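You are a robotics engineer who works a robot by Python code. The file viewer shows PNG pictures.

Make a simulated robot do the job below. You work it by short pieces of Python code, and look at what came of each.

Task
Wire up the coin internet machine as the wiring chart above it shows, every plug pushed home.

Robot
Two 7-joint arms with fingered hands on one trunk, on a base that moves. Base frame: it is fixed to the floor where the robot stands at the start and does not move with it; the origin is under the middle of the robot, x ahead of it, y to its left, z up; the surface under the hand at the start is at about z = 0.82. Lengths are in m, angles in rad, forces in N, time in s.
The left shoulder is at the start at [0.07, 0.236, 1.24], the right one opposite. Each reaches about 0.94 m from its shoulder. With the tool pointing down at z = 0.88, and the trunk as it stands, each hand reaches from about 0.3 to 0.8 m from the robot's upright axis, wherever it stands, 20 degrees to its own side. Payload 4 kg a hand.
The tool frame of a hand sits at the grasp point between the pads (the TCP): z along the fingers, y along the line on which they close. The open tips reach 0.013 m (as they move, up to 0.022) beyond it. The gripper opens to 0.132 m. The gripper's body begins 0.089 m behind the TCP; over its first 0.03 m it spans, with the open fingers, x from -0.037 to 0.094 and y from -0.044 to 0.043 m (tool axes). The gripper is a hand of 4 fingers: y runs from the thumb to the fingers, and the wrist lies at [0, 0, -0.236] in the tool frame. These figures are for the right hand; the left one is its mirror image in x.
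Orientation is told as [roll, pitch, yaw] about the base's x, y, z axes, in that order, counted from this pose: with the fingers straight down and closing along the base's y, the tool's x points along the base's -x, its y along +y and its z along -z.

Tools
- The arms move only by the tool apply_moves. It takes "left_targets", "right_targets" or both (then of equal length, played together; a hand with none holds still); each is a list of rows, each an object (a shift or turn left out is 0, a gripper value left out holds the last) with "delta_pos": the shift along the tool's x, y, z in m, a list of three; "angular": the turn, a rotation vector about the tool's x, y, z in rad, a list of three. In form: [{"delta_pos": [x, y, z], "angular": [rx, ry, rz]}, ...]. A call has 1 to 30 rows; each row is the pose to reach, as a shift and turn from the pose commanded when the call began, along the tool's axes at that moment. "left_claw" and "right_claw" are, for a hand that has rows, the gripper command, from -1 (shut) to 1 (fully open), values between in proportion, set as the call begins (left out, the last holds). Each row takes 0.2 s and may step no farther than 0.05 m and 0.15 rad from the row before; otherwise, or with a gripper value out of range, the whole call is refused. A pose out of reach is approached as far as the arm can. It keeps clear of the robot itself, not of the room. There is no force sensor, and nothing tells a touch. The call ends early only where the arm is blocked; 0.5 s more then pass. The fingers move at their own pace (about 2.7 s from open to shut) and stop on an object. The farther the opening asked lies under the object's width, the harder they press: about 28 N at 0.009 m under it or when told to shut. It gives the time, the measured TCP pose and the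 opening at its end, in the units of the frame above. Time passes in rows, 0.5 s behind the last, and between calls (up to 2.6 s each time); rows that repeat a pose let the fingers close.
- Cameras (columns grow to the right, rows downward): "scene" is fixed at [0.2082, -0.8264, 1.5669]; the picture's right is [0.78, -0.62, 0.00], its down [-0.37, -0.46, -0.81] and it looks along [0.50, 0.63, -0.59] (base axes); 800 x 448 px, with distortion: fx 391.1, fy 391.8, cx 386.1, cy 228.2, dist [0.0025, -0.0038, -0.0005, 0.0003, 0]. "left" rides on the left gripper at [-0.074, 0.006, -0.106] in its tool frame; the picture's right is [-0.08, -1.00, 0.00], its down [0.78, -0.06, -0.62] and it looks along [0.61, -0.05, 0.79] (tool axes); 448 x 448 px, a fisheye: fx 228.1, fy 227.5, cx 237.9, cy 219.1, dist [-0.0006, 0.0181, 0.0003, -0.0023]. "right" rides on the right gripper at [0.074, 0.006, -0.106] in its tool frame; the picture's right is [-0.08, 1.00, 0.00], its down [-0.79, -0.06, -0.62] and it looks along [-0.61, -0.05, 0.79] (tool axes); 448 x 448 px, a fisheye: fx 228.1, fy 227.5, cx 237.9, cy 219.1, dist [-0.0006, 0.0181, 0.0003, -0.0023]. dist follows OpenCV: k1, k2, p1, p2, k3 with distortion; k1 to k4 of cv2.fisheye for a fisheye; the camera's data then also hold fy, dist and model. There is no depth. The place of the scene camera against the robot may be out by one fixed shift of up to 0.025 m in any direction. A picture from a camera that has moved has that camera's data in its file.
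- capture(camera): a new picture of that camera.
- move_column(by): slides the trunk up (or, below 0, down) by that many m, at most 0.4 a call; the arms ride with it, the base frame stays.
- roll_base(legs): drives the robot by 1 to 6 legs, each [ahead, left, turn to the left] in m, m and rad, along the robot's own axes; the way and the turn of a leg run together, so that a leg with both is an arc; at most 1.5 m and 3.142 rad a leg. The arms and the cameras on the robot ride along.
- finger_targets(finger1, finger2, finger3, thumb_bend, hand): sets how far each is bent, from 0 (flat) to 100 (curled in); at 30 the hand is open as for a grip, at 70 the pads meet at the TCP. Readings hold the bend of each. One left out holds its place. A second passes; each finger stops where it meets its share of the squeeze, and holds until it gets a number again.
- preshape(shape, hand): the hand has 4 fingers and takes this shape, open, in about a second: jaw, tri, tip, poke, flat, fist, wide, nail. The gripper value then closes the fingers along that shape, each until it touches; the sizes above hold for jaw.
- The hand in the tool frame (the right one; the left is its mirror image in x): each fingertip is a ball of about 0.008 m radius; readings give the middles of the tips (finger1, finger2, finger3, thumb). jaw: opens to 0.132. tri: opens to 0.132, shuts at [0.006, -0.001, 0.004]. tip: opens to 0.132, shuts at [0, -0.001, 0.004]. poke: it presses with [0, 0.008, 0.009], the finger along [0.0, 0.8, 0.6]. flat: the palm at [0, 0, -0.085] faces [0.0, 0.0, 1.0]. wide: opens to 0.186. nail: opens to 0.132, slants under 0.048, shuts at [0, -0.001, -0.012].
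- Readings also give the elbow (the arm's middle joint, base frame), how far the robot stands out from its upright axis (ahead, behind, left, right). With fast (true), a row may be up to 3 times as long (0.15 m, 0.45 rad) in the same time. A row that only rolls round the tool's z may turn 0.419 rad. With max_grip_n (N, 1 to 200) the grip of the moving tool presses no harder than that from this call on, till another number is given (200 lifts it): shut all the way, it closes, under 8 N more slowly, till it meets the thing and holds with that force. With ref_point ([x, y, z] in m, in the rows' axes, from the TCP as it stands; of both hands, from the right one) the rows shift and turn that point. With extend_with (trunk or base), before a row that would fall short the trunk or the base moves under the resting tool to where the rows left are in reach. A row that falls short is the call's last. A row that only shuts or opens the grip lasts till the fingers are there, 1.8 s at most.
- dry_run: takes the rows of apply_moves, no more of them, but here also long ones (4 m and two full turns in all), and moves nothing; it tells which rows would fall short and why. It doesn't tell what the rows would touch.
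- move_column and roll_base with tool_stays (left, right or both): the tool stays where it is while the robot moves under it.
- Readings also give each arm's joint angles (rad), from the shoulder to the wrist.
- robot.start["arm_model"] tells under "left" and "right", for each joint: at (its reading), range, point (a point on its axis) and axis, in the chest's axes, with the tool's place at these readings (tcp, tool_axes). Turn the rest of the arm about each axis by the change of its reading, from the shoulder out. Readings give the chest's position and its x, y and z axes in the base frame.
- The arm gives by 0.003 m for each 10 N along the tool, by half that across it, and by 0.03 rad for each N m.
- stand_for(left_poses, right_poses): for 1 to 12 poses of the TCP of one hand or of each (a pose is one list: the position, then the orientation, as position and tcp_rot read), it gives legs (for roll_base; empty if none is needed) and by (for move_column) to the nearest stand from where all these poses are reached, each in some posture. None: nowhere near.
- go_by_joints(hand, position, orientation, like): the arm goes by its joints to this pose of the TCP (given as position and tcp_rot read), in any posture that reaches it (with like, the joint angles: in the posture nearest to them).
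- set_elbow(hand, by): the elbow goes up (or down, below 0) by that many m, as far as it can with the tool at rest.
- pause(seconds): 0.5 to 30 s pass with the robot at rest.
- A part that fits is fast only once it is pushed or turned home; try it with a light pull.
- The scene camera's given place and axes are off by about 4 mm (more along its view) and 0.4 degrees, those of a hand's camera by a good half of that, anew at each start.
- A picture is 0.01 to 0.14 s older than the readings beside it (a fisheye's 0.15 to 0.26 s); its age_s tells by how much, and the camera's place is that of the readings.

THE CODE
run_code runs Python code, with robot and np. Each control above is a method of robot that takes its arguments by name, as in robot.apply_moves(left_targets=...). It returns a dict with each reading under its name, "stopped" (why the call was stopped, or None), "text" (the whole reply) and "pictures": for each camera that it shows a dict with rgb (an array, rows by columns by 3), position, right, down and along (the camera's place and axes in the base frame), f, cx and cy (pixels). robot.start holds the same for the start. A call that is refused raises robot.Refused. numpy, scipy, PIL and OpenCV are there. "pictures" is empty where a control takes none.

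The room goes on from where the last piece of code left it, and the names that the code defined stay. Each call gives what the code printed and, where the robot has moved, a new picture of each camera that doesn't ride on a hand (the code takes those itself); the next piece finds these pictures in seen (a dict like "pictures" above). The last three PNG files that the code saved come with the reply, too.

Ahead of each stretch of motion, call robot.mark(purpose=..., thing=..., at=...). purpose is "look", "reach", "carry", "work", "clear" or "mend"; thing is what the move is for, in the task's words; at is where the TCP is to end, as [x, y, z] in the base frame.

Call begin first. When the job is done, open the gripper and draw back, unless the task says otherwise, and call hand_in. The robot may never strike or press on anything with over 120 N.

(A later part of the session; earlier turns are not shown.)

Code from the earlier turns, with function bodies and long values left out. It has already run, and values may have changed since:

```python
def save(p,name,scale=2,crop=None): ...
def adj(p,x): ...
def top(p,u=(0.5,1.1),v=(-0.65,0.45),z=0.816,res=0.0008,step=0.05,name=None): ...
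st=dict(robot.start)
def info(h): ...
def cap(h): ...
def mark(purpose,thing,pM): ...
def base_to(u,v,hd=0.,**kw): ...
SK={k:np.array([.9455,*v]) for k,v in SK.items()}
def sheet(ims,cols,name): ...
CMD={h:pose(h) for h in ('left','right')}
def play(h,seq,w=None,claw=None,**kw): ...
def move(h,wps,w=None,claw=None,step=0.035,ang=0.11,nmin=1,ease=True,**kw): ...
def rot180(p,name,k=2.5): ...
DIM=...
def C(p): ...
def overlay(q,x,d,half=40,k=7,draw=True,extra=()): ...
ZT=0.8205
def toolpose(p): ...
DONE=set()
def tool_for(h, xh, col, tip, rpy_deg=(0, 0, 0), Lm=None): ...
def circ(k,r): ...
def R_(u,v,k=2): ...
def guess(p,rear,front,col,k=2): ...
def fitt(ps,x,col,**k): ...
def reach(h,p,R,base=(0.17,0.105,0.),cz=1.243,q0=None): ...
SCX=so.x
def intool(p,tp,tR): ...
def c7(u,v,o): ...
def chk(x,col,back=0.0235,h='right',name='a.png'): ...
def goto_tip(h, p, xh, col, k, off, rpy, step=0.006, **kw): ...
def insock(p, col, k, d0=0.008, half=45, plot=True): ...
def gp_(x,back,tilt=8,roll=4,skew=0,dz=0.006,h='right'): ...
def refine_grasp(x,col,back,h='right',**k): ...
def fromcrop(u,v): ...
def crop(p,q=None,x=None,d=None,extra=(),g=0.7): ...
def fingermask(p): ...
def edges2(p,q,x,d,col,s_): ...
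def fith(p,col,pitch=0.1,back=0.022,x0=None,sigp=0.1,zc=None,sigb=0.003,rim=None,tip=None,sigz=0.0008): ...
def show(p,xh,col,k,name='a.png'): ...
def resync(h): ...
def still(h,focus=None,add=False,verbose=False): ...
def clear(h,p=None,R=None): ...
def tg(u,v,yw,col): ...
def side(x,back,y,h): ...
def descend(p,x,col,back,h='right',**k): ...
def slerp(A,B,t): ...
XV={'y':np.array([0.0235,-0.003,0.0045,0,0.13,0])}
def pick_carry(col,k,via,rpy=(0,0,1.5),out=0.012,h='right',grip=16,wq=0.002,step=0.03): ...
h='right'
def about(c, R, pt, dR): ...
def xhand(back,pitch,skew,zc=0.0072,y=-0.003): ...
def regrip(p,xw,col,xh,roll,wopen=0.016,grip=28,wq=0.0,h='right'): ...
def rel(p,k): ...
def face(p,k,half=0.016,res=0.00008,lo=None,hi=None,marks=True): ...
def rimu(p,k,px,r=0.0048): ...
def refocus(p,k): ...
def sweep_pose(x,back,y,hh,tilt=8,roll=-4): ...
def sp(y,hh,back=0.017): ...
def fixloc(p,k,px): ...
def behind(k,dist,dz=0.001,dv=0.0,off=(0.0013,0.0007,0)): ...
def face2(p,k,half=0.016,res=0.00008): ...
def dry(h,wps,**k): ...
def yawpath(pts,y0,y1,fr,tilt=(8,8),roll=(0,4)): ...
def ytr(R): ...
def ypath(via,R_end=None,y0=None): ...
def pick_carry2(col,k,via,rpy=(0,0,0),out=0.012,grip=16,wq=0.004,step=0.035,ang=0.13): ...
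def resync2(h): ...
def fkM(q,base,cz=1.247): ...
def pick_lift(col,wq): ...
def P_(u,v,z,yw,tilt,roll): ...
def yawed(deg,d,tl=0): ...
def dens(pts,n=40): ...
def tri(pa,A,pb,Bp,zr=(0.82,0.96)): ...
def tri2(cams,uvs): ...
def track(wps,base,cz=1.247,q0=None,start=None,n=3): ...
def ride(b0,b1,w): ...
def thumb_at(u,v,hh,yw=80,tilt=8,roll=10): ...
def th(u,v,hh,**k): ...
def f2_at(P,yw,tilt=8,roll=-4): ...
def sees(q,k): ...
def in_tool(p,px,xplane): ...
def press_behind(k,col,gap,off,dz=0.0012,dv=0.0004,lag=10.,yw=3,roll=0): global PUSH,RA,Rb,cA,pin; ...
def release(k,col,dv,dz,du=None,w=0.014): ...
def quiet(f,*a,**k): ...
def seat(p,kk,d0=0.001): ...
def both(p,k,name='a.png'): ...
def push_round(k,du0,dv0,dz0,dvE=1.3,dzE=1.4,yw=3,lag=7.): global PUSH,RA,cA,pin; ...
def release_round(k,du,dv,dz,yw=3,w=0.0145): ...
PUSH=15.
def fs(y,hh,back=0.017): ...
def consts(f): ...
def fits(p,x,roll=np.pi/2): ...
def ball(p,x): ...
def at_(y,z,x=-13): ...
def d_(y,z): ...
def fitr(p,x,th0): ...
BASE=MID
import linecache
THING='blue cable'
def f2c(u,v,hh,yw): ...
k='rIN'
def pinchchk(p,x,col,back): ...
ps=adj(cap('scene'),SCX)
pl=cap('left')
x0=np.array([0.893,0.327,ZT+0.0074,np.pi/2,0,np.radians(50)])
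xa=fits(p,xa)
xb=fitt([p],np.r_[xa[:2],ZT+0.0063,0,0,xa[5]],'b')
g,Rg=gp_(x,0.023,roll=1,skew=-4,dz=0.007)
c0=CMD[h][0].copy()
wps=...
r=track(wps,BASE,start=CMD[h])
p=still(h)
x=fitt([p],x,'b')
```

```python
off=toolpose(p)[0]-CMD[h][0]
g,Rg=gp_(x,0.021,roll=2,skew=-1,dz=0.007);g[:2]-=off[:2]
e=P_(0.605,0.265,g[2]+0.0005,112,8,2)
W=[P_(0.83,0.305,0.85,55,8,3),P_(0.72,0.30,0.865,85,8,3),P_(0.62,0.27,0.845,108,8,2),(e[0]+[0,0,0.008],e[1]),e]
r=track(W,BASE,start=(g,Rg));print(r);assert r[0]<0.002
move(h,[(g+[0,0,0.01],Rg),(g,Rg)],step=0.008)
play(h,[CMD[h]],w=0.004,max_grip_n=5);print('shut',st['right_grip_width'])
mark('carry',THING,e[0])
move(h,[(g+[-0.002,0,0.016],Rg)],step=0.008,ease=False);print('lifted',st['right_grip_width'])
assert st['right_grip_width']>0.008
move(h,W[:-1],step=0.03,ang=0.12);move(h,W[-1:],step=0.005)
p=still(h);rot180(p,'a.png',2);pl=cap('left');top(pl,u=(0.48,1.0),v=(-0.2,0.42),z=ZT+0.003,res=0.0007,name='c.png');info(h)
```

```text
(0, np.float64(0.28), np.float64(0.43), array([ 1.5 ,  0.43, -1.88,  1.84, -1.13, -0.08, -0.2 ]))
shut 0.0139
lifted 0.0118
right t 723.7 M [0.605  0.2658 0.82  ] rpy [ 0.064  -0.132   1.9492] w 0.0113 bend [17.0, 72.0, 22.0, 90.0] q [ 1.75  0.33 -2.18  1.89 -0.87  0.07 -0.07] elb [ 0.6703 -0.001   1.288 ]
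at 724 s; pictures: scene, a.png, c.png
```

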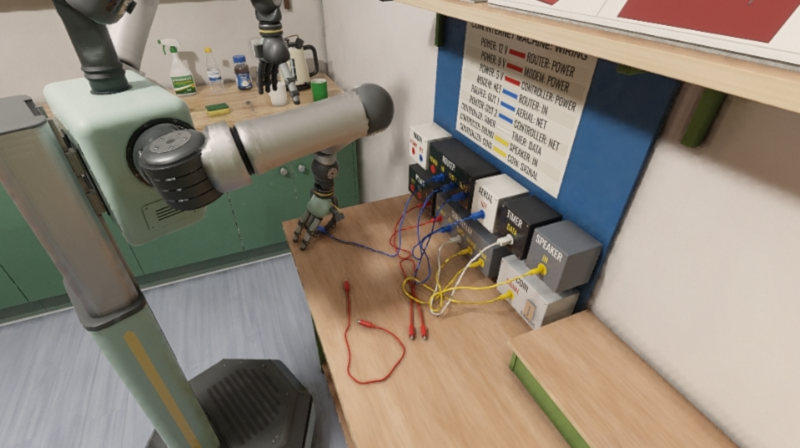

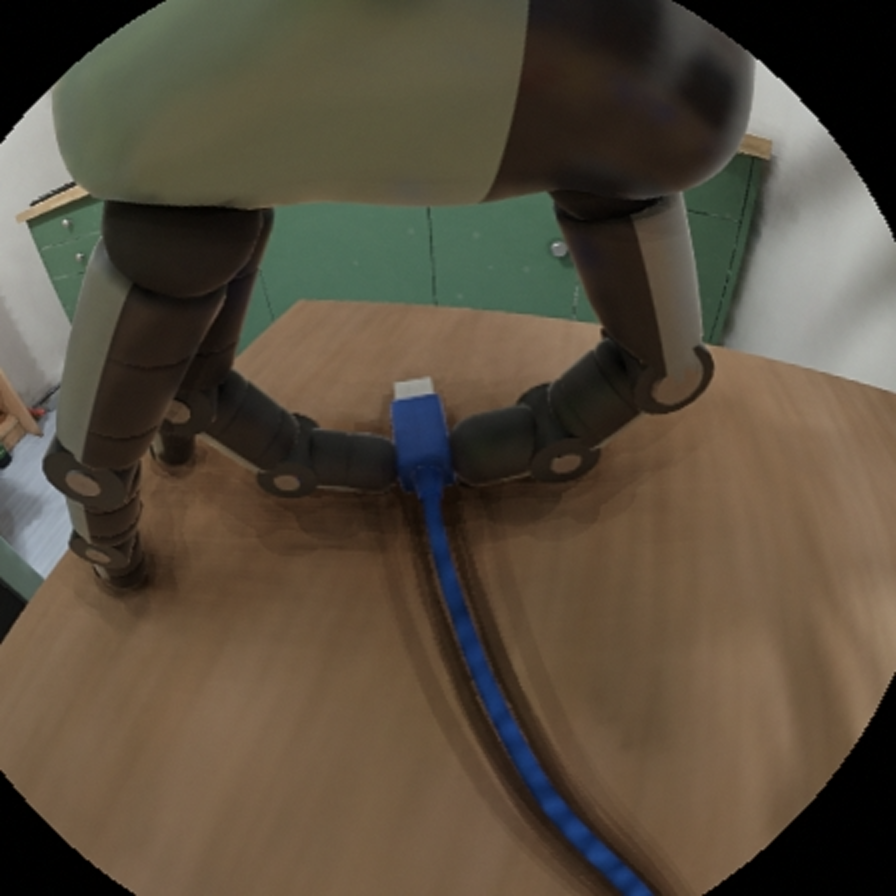

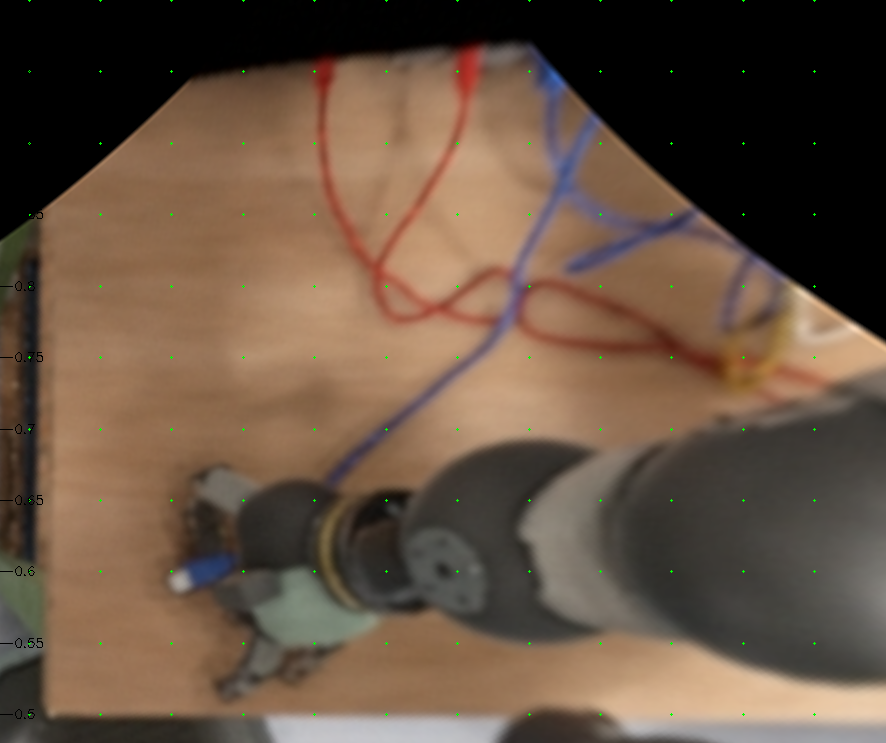

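```python
ps=adj(cap('scene'),SCX)
xg=np.array([0.597,-0.118,ZT+0.006,0,0,np.radians(140)])
g,Rg=gp_(xg,0.0245,roll=4,skew=3,dz=0.0068)
c0,Rr=CMD[h]
wps=[(c0+[0,0,0.025],Rr),P_(0.61,0.10,0.885,125,8,4),P_(0.618,-0.09,0.872,140,8,4),(g+[0,0,0.035],Rg)]
r=track(wps+[(g,Rg)],BASE,start=CMD[h]);print(r);assert r[0]<0.002
mark('clear',THING,c0+[0,0,0.025])
play(h,[CMD[h]],w=0.0215);move(h,wps[:1],step=0.01,ease=False)
THING='red cable';mark('reach',THING,g)
move(h,wps[1:],step=0.04,ang=0.12);info(h)
p=still(h);rot180(p,'a.png',2);ps=adj(cap('scene'),SCX);pl=cap('left');top(pl,u=(0.48,1.0),v=(-0.2,0.42),z=ZT+0.003,res=0.0007,name='c.png')
```

```text
(0, np.float64(0.03), np.float64(1.54), array([ 0.97,  1.5 , -1.37,  2.07, -1.31, -0.08, -1.58]))
right t 729.6 M [ 0.6119 -0.1361  0.8514] rpy [ 0.072  -0.145   2.4862] w 0.0215 bend [1.0, 69.0, 1.0, 53.0] q [ 1.99  1.57 -2.28  2.16 -1.4  -0.01 -1.54] elb [ 0.4832 -0.3542  1.2321]
at 730 s; pictures: scene, a.png, c.png
```

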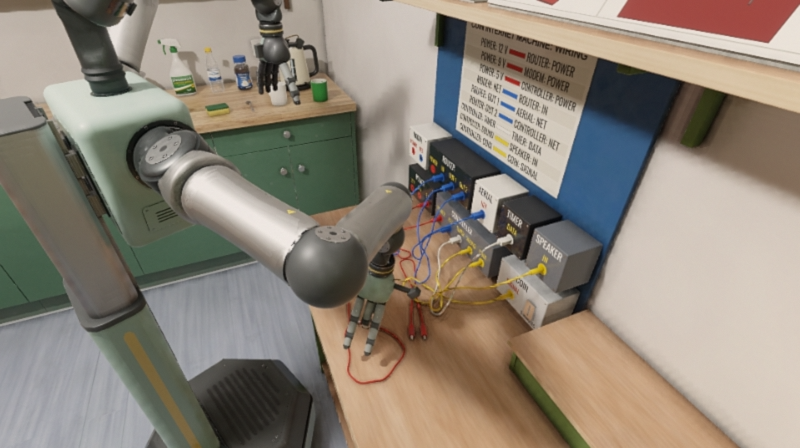

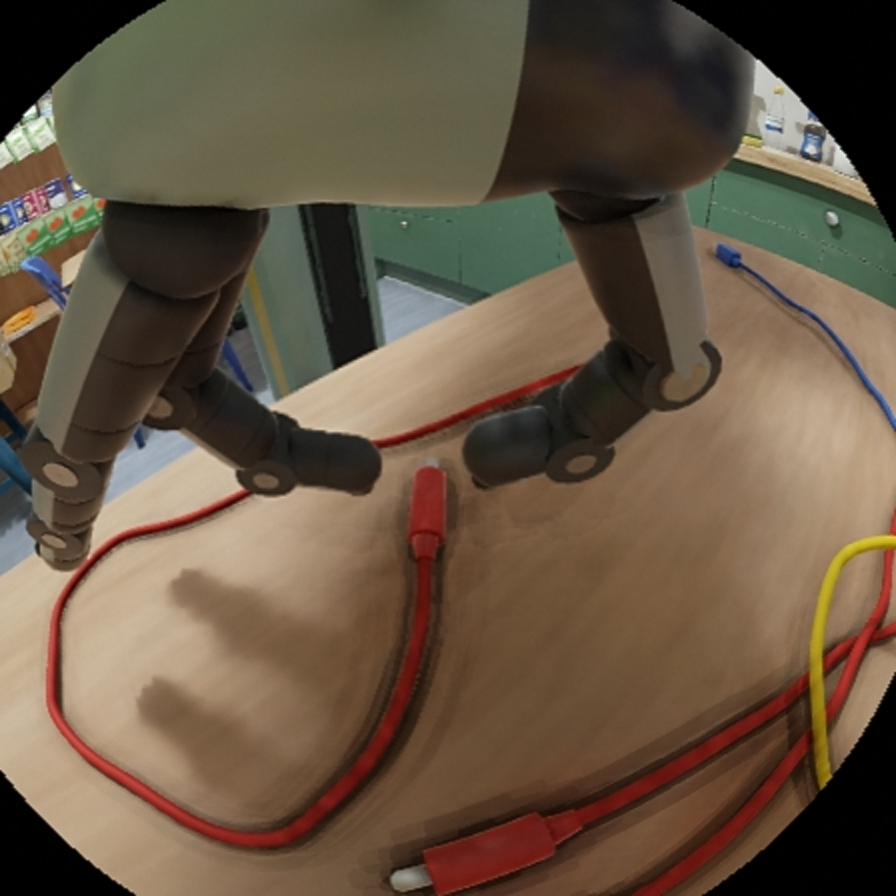

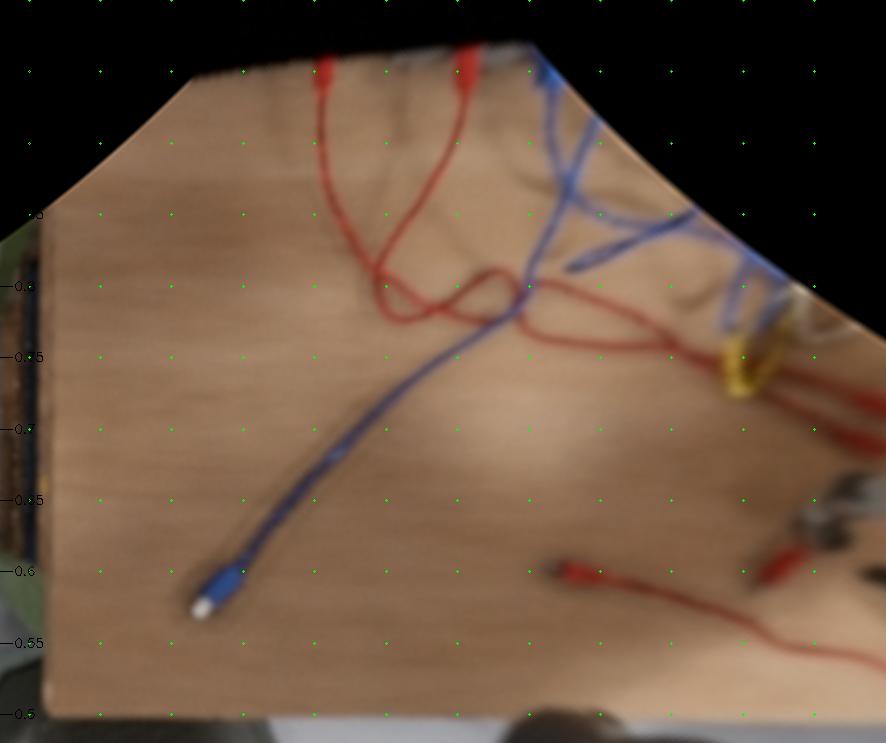

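```python
col='r';k='9V'
x=fitt([p],guess(p,(427,538),(430,474),'r'),'r');x=fitt([p],x,'r');print(np.degrees(x[5]))
g,Rg=gp_(x,0.0245,roll=4,skew=3,dz=0.0068)
move(h,[(g+[0,0,0.02],Rg)],step=0.012)
p=still(h);p,x=descend(p,x,'r',0.0245,roll=4,skew=3,dz=0.0068);info(h)
```

```text
fit [ 0.5957 -0.1186  0.8264 -0.      0.001   2.352 ] sd [0.0002 0.0002 0.0003 0.0001 0.0049 0.0066] n [99] {}
fit [ 0.5957 -0.1186  0.8264 -0.      0.001   2.352 ] sd [0.0002 0.0002 0.0003 0.0001 0.0049 0.0066] n [99] {}
134.75999880626992
fit [ 0.5956 -0.1189  0.8264 -0.      0.0019  2.3637] sd [0.0002 0.0002 0.0003 0.0001 0.0049 0.006 ] n [105] {}
tool-cmd mm [ 0.5 -0.6  0.3]
fit [ 0.5952 -0.1185  0.8262 -0.      0.003   2.3557] sd [0.0002 0.0002 0.0003 0.0001 0.0048 0.0053] n [109] {}
tool-cmd mm [ 0.6 -0.5  2.9] tips h [0.013, 0.0108, 0.02, 0.0091] pinch-plug (plug axes) mm [-0.6 -0.2  4. ]
right t 733.1 M [ 0.6103 -0.1369  0.8177] rpy [ 0.067  -0.138   2.4022] w 0.0218 bend [1.0, 69.0, 1.0, 53.0] q [ 1.91  1.56 -2.32  2.12 -1.27 -0.06 -1.5 ] elb [ 0.4855 -0.3508  1.2325]
at 733 s; pictures: scene, a.png
```

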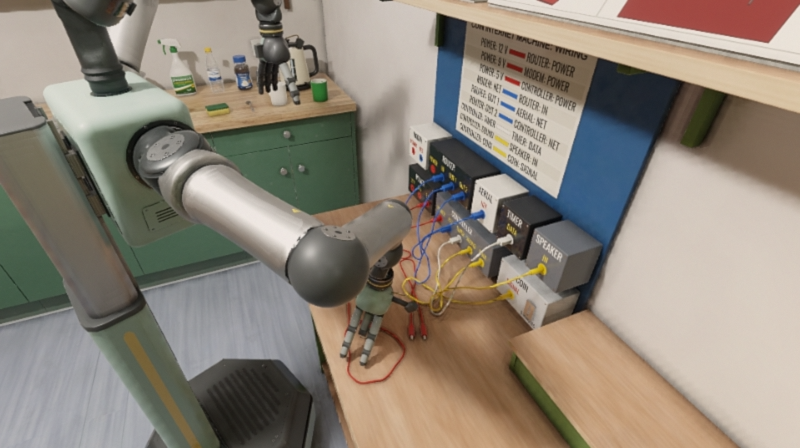

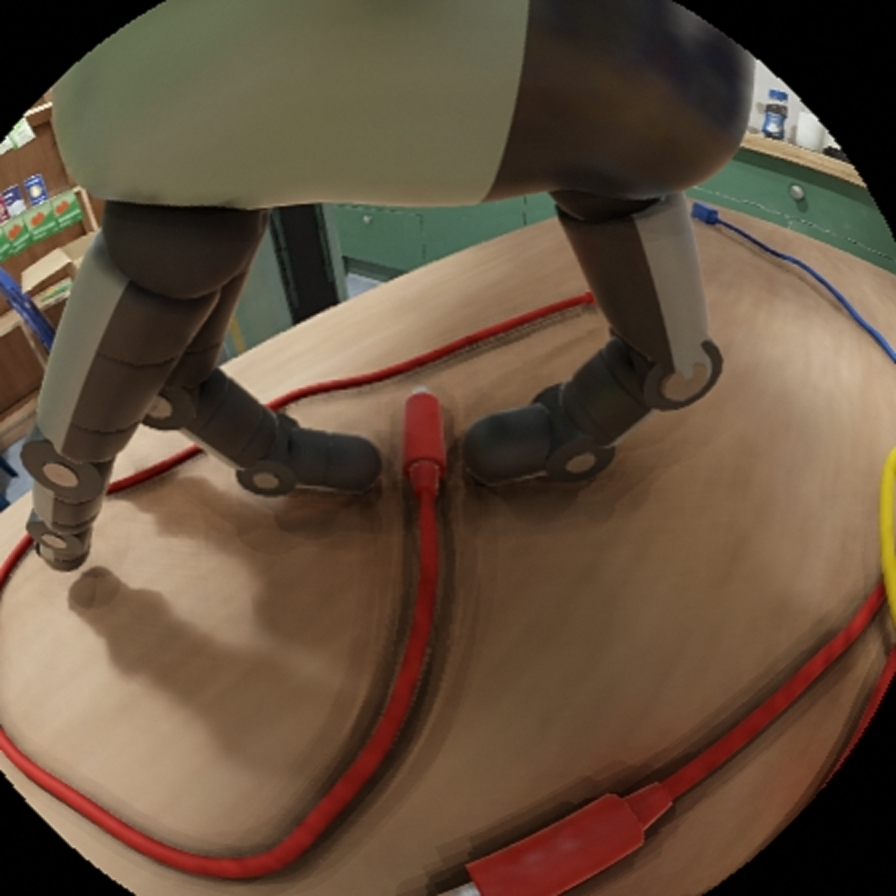

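```python
LEFT=(0.177,0.27,0.48)
W1=[P_(0.618,-0.09,0.865,120,8,4),P_(0.65,0.01,0.91,75,8,4),P_(0.69,0.09,0.92,30,9,4)]
r1=track(W1,BASE,start=CMD[h]);print(r1);assert r1[0]<0.002
pt,Rt=tool_for(h,XV[col],col,SK[k]-[0.012,0,0],(0,0,3));pt=pt-[0.001,0.0005,0];print(pt,ytr(Rt))
e=ride(BASE,LEFT,W1[-1]);print(e[0],ytr(e[1]))
W2=[P_(0.78,0.274,0.90,12,8,2),(pt-[0.035,0,-0.006],Rt),(pt,Rt)]
r2=track(W2+[(pt+[0.03,0,0],Rt)],LEFT,start=e,q0=r1[3]);print(r2);assert r2[0]<0.002
play(h,[CMD[h]],w=0.002,max_grip_n=5);print('shut',st['right_grip_width'])
mark('carry',THING,pt)
g=CMD[h][0].copy();move(h,[(g+[0,0,0.016],None)],step=0.008,ease=False);print('lifted',st['right_grip_width'])
p=cap(h);rot180(p,'a.png',1.5)
if st['right_grip_width']>0.004:
    move(h,W1,step=0.035,ang=0.13,w=0.002,max_grip_n=16);info(h)
    p=cap(h);rot180(p,'b.png',1.5)
```

```text
(0, np.float64(0.09), np.float64(1.52), array([ 1.77,  1.  , -1.88,  2.17, -1.25, -0.09,  1.  ]))
[0.898  0.2718 0.8646] [ 4.9829  7.4955 -0.261 ]
[0.6935 0.2667 0.92  ] [36.3025  9.      4.    ]
(0, np.float64(0.22), np.float64(1.0), array([ 1.58,  0.62, -1.86,  1.07, -1.24,  0.04,  0.87]))
shut 0.008
lifted 0.0068
right t 739.7 M [0.6893 0.0913 0.9211] rpy [ 0.076  -0.155   0.5132] w 0.0048 bend [18.0, 74.0, 26.0, 90.0] q [ 1.83  1.02 -1.93  2.21 -1.24 -0.07  1.02] elb [ 0.6194 -0.2279  1.2785]
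at 740 s; pictures: scene, a.png, b.png
```

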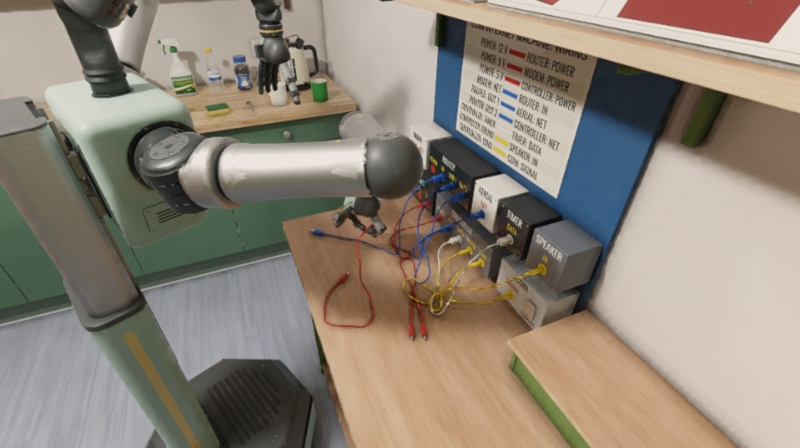

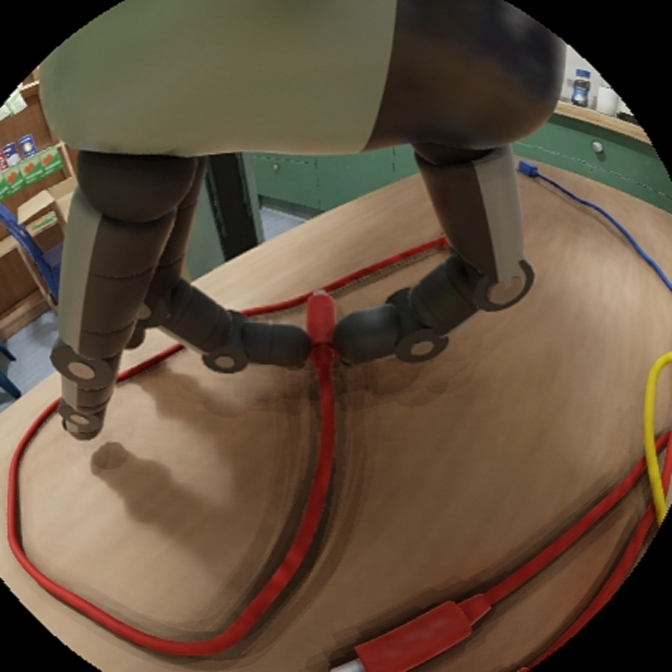

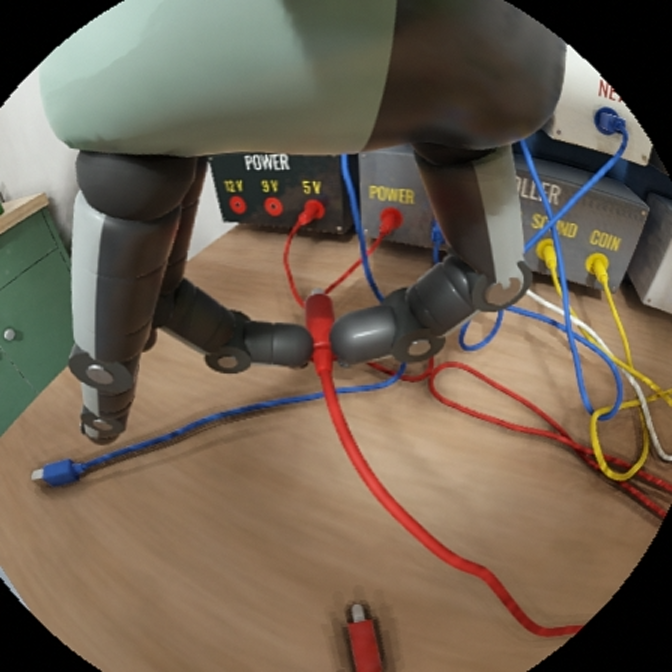

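```python
base_to(*LEFT);BASE=LEFT;resync2(h);info(h)
r=track(W2,BASE,start=CMD[h]);assert r[0]<0.002
move(h,W2,step=0.03,ang=0.12);info(h)
p=still(h,k,add=True,verbose=True);rot180(p,'b.png',2)
xh=fith(p,col,0.13,0.0245,x0=XV[col]);show(p,xh,col,k)
```

```text
base M [0.1765 0.2703 0.    ] 0.4751849872731944
right t 741.8 M [0.6909 0.2649 0.9202] rpy [ 0.07   -0.155   0.6192] w 0.0048 bend [18.0, 74.0, 26.0, 90.0] q [ 1.83  1.02 -1.93  2.21 -1.24 -0.07  1.02] elb [ 0.6546 -0.0598  1.2843]
right t 744.5 M [0.8982 0.271  0.8644] rpy [-0.004  -0.13    0.0882] w 0.0045 bend [19.0, 74.0, 26.0, 90.0] q [ 1.7   0.69 -2.01  1.32 -1.18  0.06  1.04] elb [0.6895 0.0496 1.2638]
rings [('9V', 60, 0.0121)] n [-0.0001  0.0007 -0.0003  0.0005  0.0004  0.0006]
in hand [ 0.0237 -0.0035  0.0054] deg [ 0.   7.2 -1.6] sd deg [0.  1.1 0.7] back 0.0238 z at pinch 0.0084 (0.0080) n 50
tip-socket mm [-12.9  -1.1   1.5] plug deg [ 0.  -0.4  3.5] tool-cmd mm [ 0.3 -0.4  1. ]
at 745 s; pictures: scene, b.png, a.png
```

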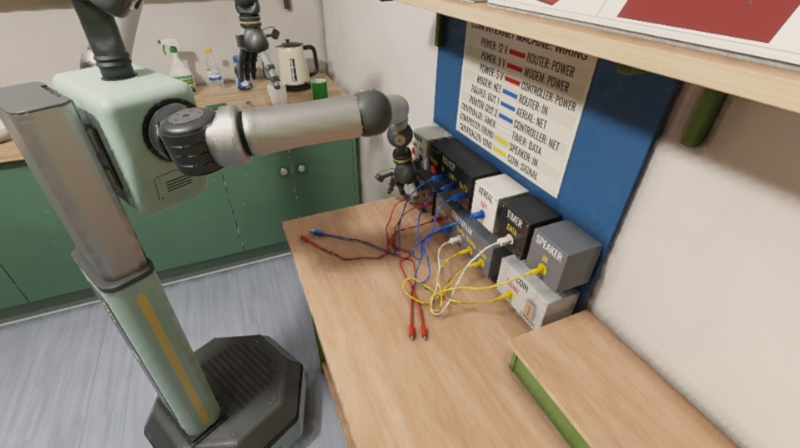

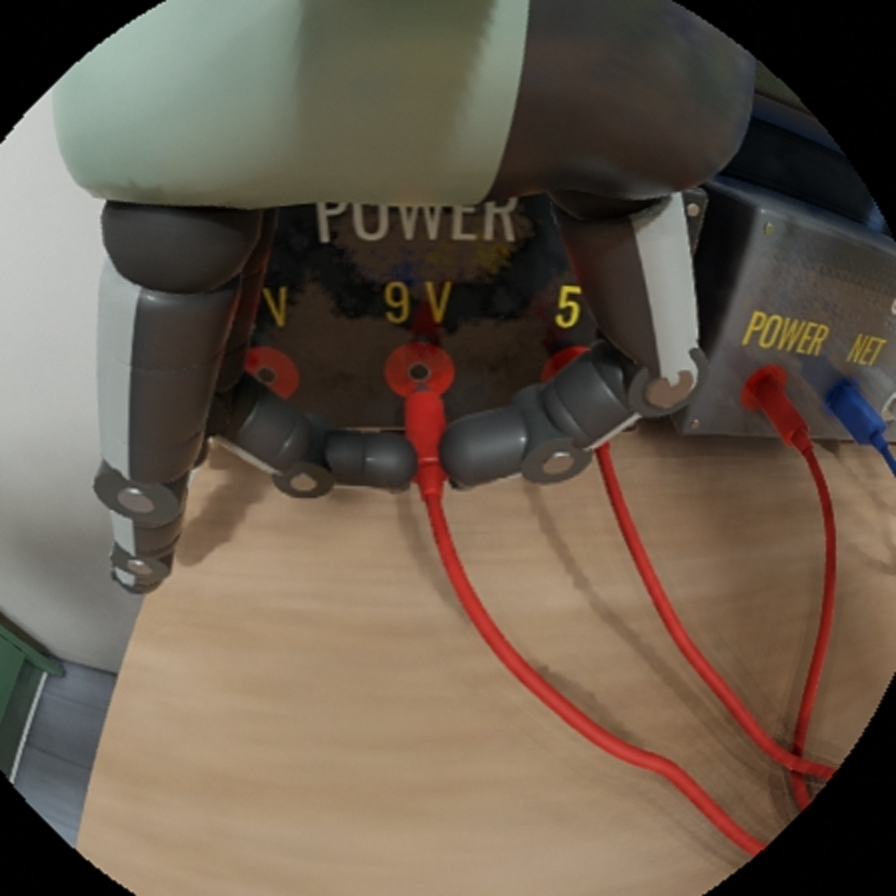

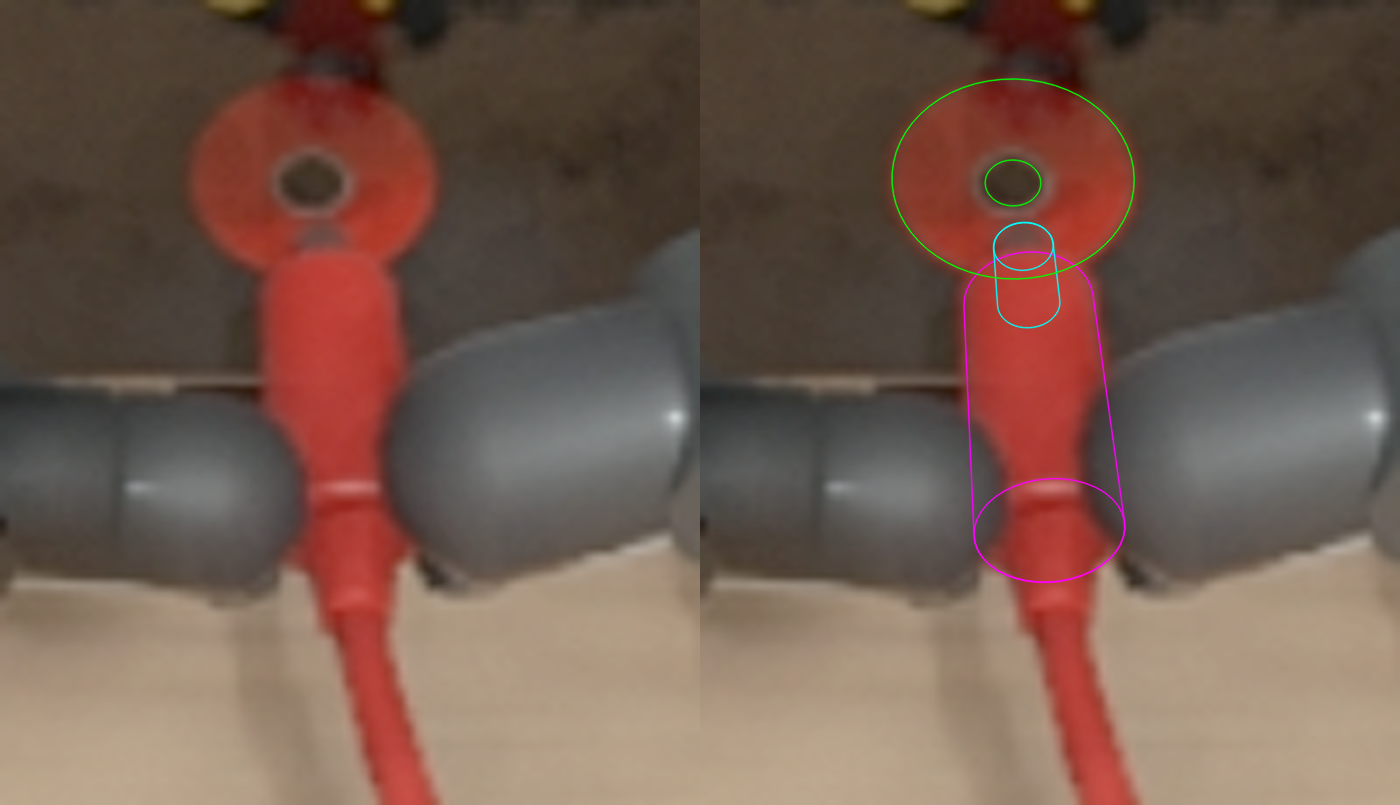

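```python
goto_tip(h,p,xh,col,k,[-0.0022,0.0002,0.0002],(0,0,2.0))
p=still(h,k,verbose=True);e=show(p,xh,col,k);print(clear(h,*toolpose(p)))
ps=adj(cap('scene'),SCX);top(ps,u=(0.48,1.0),v=(-0.35,0.42),z=ZT+0.003,res=0.0007,name='b.png')
```

```text
rings [('9V', 59, 0.0121)] n [-0.     -0.0003  0.0001 -0.0003 -0.0001 -0.0003]
tip-socket mm [-2.8  0.3 -0.5] plug deg [ 0.  -0.2  2.1] tool-cmd mm [-0.3 -0.3  0.3]
[55.1 27.7  8.6 27.2]
at 747 s; pictures: scene, a.png, b.png
```

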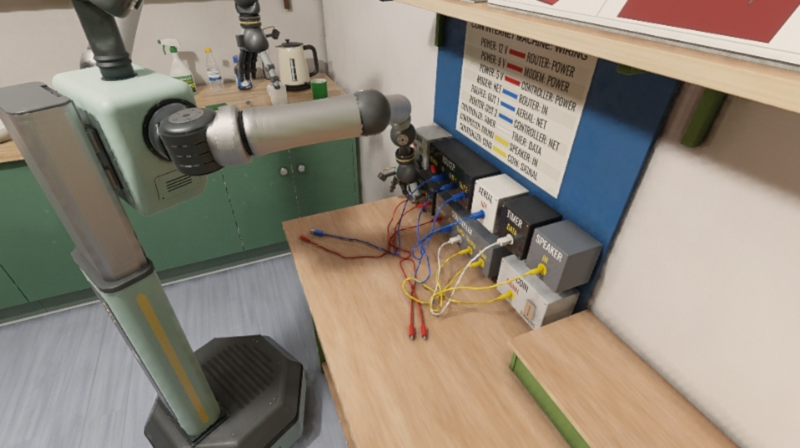

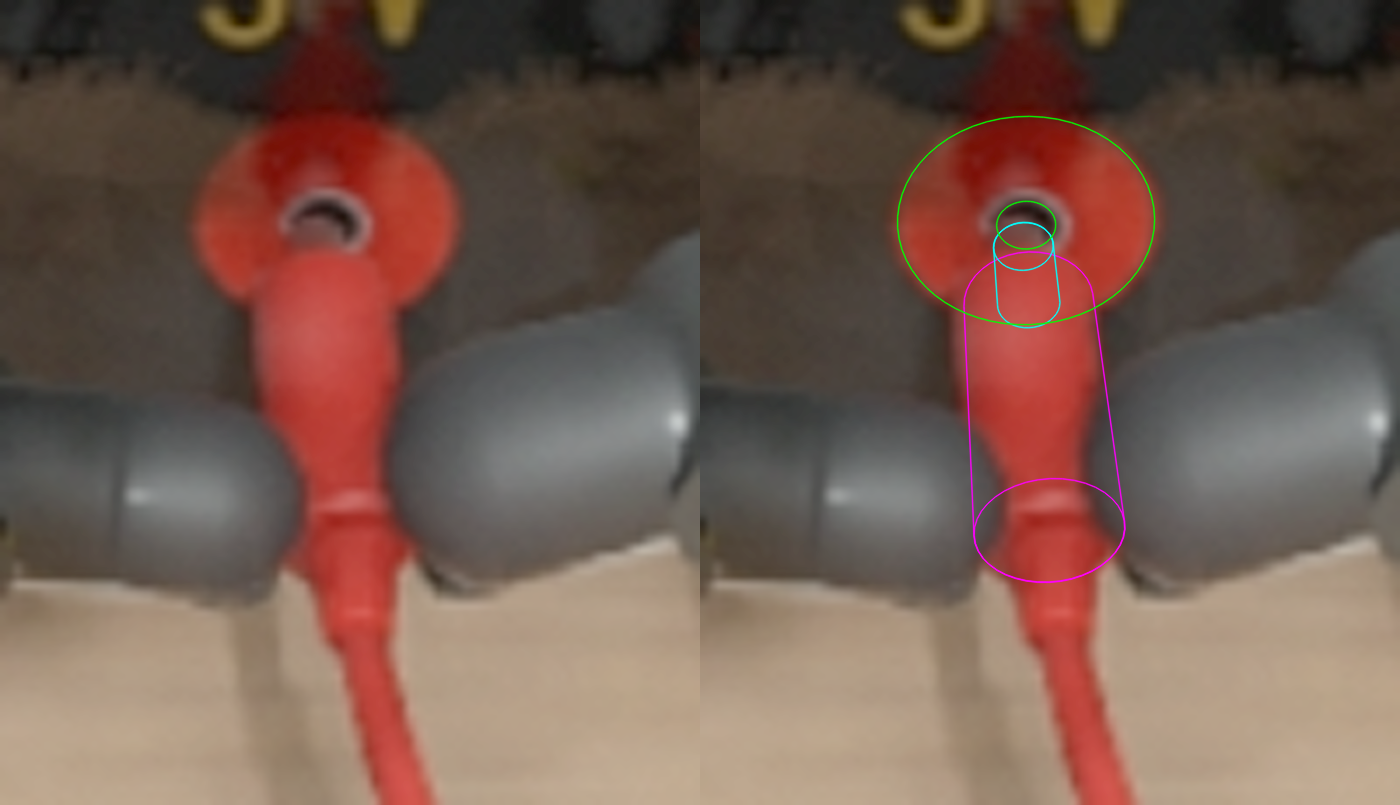

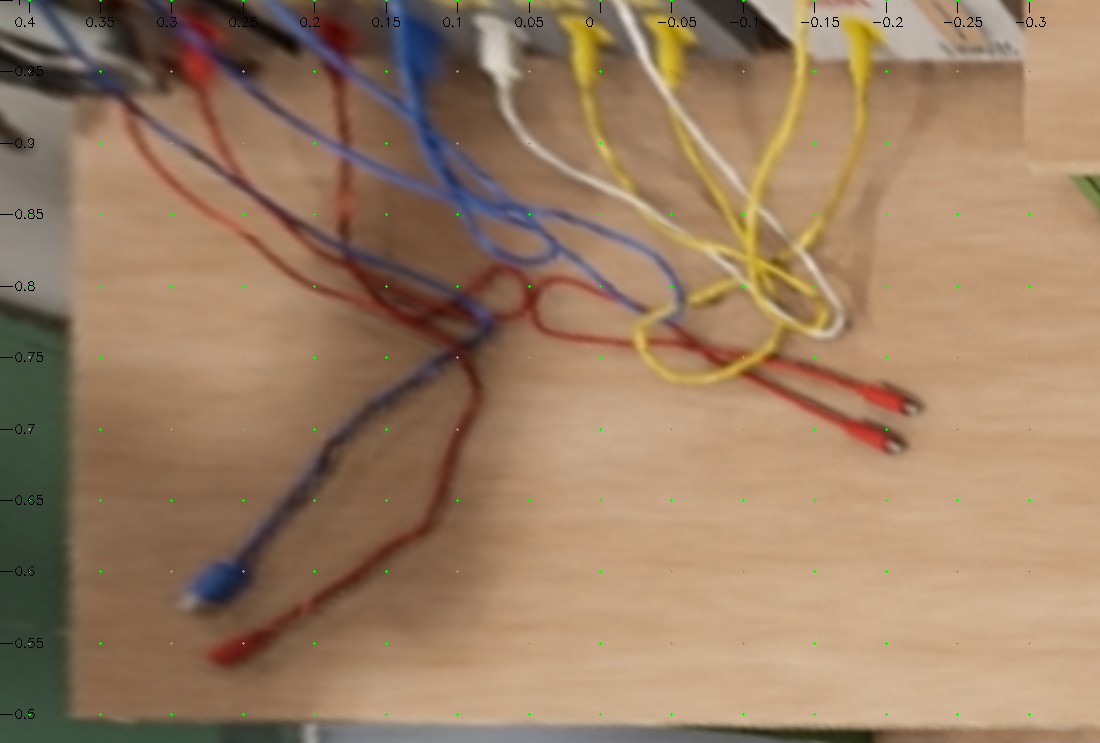

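```python
xh=fith(p,col,0.13,0.0238,x0=xh);e=show(p,xh,col,k);info(h)
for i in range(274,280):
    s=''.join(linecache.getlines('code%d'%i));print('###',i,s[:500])
```

```text
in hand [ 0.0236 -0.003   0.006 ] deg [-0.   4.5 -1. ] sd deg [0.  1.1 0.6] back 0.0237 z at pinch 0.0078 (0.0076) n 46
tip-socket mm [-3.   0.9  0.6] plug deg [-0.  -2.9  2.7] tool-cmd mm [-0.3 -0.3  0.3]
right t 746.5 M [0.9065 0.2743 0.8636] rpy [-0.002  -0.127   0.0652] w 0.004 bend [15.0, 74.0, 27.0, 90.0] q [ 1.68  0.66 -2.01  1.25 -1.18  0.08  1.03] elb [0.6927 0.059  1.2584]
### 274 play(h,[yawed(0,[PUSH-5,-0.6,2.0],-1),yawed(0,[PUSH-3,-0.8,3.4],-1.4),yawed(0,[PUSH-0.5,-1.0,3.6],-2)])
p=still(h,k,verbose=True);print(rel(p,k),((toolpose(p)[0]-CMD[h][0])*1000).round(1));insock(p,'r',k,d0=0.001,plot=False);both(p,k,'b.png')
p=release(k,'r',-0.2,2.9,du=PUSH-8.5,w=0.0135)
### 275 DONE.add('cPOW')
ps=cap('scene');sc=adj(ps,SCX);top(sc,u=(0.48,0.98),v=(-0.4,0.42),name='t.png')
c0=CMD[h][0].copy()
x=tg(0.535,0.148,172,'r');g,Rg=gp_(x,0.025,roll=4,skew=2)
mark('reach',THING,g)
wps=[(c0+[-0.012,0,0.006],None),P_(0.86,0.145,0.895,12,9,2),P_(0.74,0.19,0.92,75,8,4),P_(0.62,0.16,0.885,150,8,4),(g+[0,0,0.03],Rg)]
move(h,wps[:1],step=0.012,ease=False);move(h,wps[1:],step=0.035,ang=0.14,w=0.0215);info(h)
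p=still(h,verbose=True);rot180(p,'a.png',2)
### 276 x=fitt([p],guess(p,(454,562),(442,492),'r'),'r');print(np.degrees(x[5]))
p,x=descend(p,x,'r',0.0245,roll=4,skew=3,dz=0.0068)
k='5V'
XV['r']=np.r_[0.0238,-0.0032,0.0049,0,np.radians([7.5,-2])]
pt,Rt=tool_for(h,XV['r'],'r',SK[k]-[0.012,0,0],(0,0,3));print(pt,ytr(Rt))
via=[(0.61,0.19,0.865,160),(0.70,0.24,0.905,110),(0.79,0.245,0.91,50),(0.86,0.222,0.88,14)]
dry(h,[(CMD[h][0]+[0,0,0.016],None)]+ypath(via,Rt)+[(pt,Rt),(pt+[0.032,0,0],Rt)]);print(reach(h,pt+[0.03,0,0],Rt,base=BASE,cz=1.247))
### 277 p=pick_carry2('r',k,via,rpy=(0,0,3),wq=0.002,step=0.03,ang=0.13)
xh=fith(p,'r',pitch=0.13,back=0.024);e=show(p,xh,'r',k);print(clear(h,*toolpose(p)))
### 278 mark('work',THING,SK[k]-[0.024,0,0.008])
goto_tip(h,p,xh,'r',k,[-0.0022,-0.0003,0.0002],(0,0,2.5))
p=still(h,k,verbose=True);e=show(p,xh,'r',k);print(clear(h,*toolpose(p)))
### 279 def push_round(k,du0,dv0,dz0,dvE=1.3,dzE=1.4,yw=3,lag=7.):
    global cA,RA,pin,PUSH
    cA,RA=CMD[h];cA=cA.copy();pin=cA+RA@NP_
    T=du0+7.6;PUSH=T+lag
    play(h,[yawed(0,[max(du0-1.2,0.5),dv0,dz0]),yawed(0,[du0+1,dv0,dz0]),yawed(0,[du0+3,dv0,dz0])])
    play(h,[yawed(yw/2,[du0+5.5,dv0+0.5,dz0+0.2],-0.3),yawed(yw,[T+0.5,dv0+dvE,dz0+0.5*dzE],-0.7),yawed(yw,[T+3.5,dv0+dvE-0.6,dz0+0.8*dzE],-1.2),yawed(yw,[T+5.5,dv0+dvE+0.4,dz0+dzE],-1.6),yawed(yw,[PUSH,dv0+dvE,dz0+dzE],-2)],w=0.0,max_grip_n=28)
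at 747 s; pictures: a.png
```

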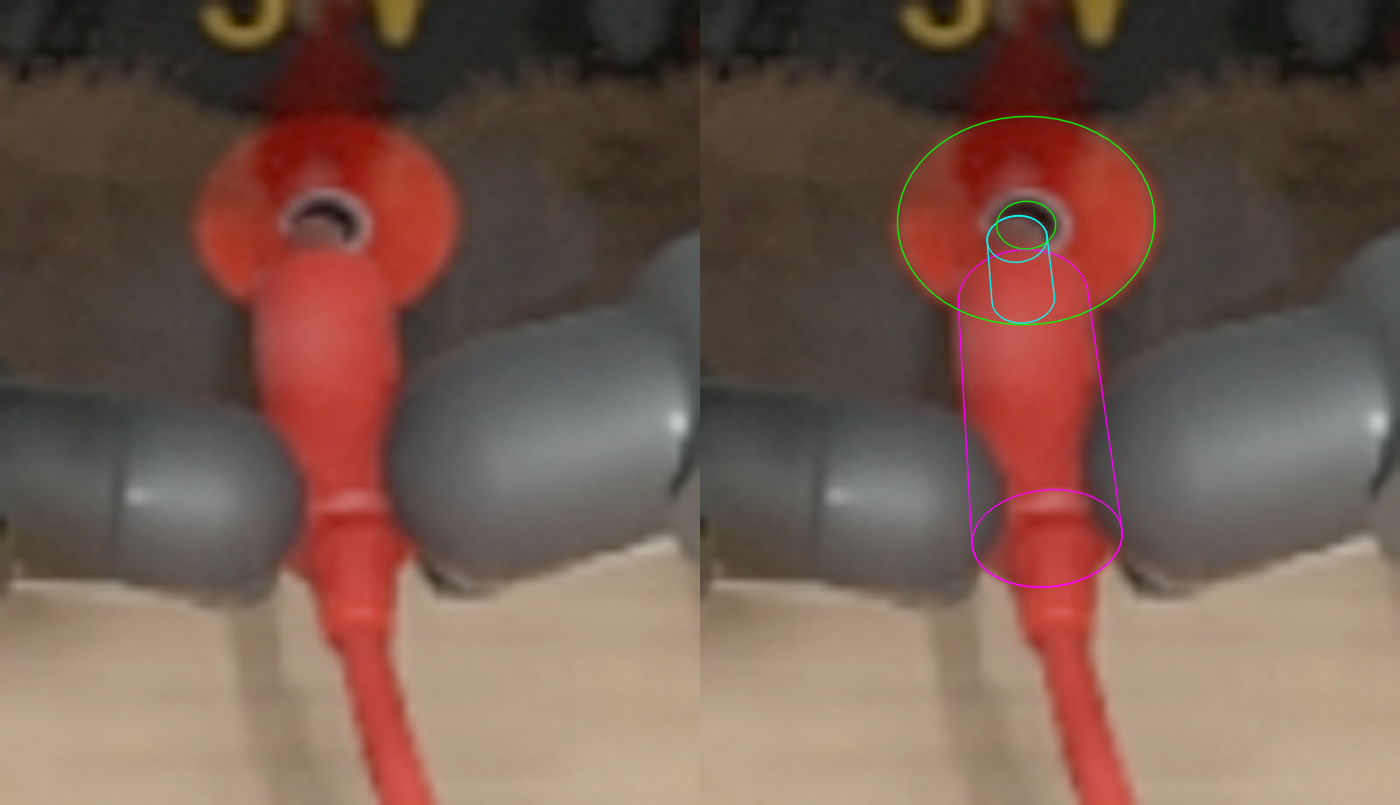

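```python
mark('work',THING,SK[k]-[0.024,0,0.008])
p=push_round(k,3.0,-0.7,-0.1,dvE=1.3,dzE=1.8,yw=2)
print(st['right_grip_width'])
```

```text
rings [('9V', 60, 0.0122)] n [ 0.0005  0.0003  0.0005  0.0001 -0.0009  0.0005]
[-26.   -0.7   3.5] [48.4 18.4  1.5 17.3] [-8.2 -2.2 -1. ]
9V gap mm 5.3 (sd 0.6) pitch -1.7 (sd 1.4) yaw 3.0 n 67
9V cam rel [-110.   -1.   90.]
9V cam rel [-110.   -1.   90.]
0.0016
at 750 s; pictures: scene, a.png
```

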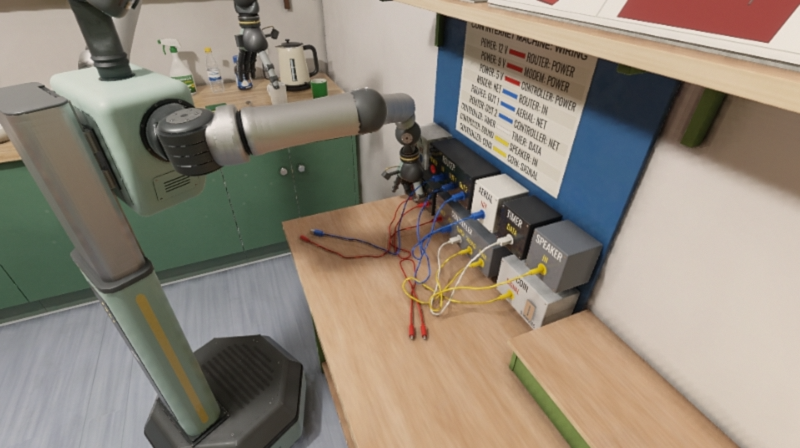

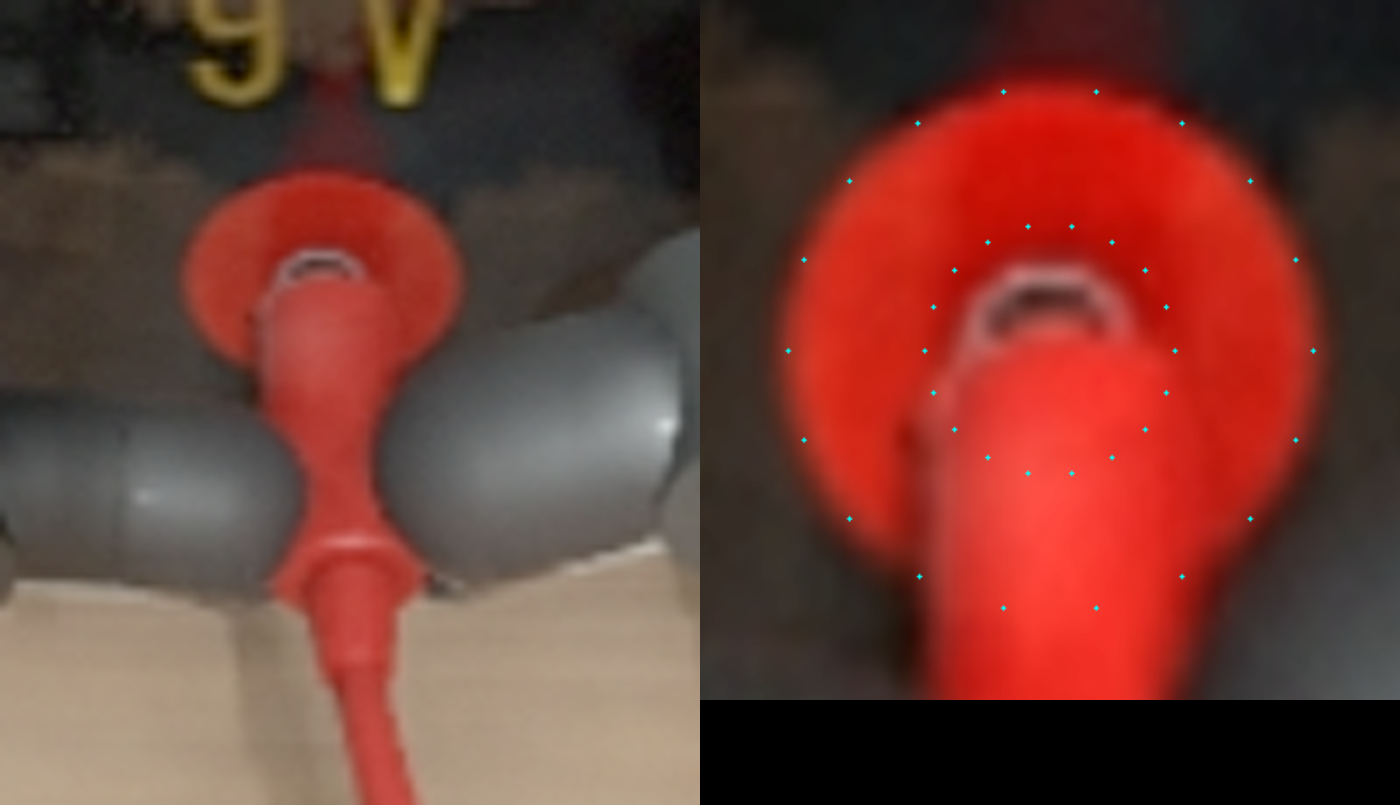

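```python
p=release_round(k,PUSH-7.0,-0.2,0.4,yw=2,w=0.0135)
off=(toolpose(p)[0]-CMD[h][0])*1000;xw=insock(p,'r',k,d0=0.005)
```

```text
rings [('9V', 60, 0.0121)] n [ 0.0001  0.0005 -0.      0.0004 -0.      0.0005]
[-24.2   0.1   3.7] [ 0.6 -0.5  0.5]
9V gap mm 5.7 (sd 0.4) pitch -0.3 (sd 1.0) yaw 1.6 n 103
9V cam rel [-110.   -1.   88.]
9V cam rel [-110.   -1.   88.]
9V gap mm 5.7 (sd 0.4) pitch -0.3 (sd 1.0) yaw 1.6 n 103
at 752 s; pictures: scene, a.png
```

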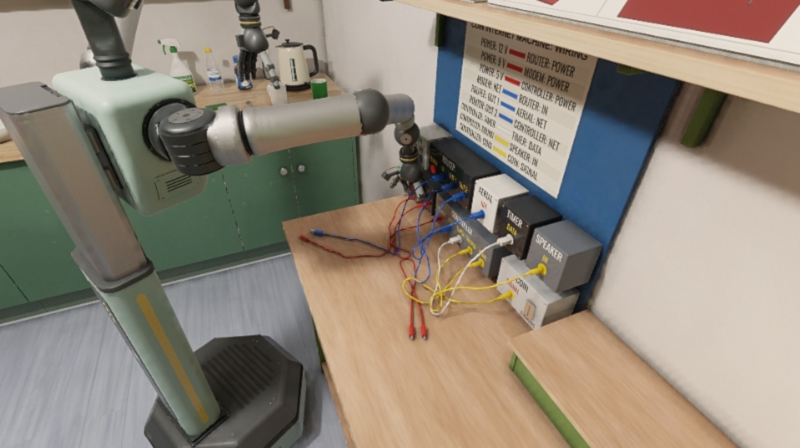

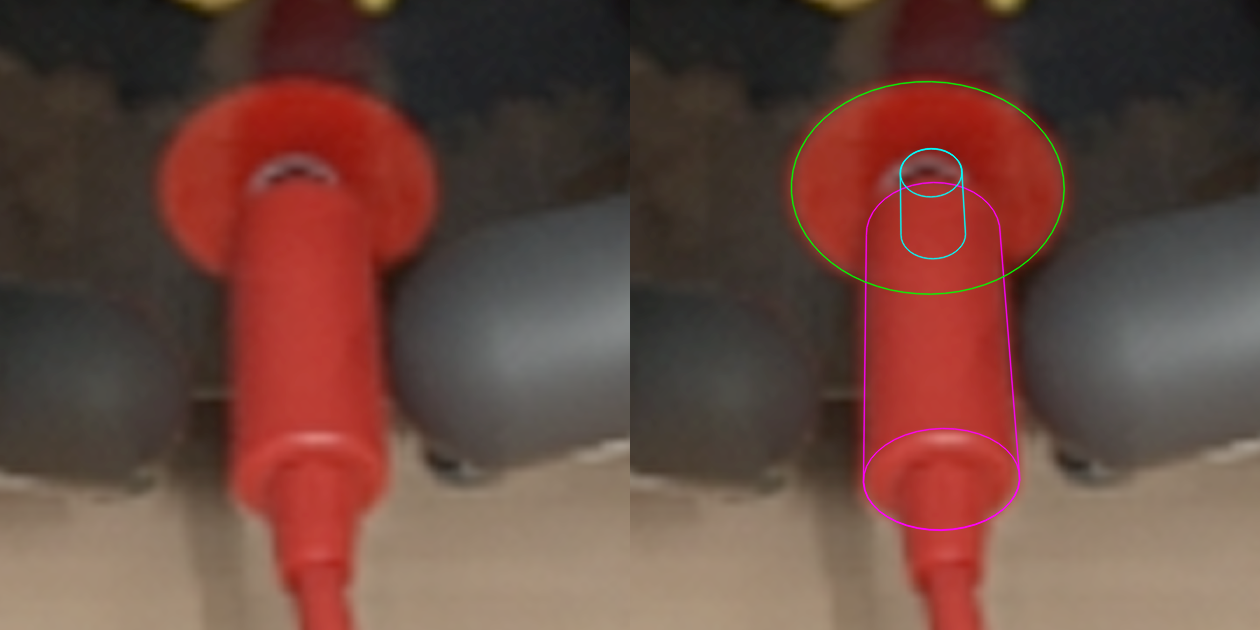

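```python
p=press_behind(k,'r',0.0057,off,dz=0.0008,dv=-0.0002,lag=9.5,yw=3,roll=-1)
```

```text
rings [('9V', 59, 0.0121)] n [ 0.0002  0.0006  0.0001  0.0004 -0.0003  0.0007]
[-36.4  -1.2  -0.6] [55.  28.3  9.4 27.9] [-12.   -1.2  -1.1]
9V gap mm -2.8 (sd 0.8) pitch -2.4 (sd 2.4) yaw 0.7 n 60
9V cam rel [-121.    3.   84.]
9V cam rel [-121.    3.   84.]
at 757 s; pictures: scene, a.png
```

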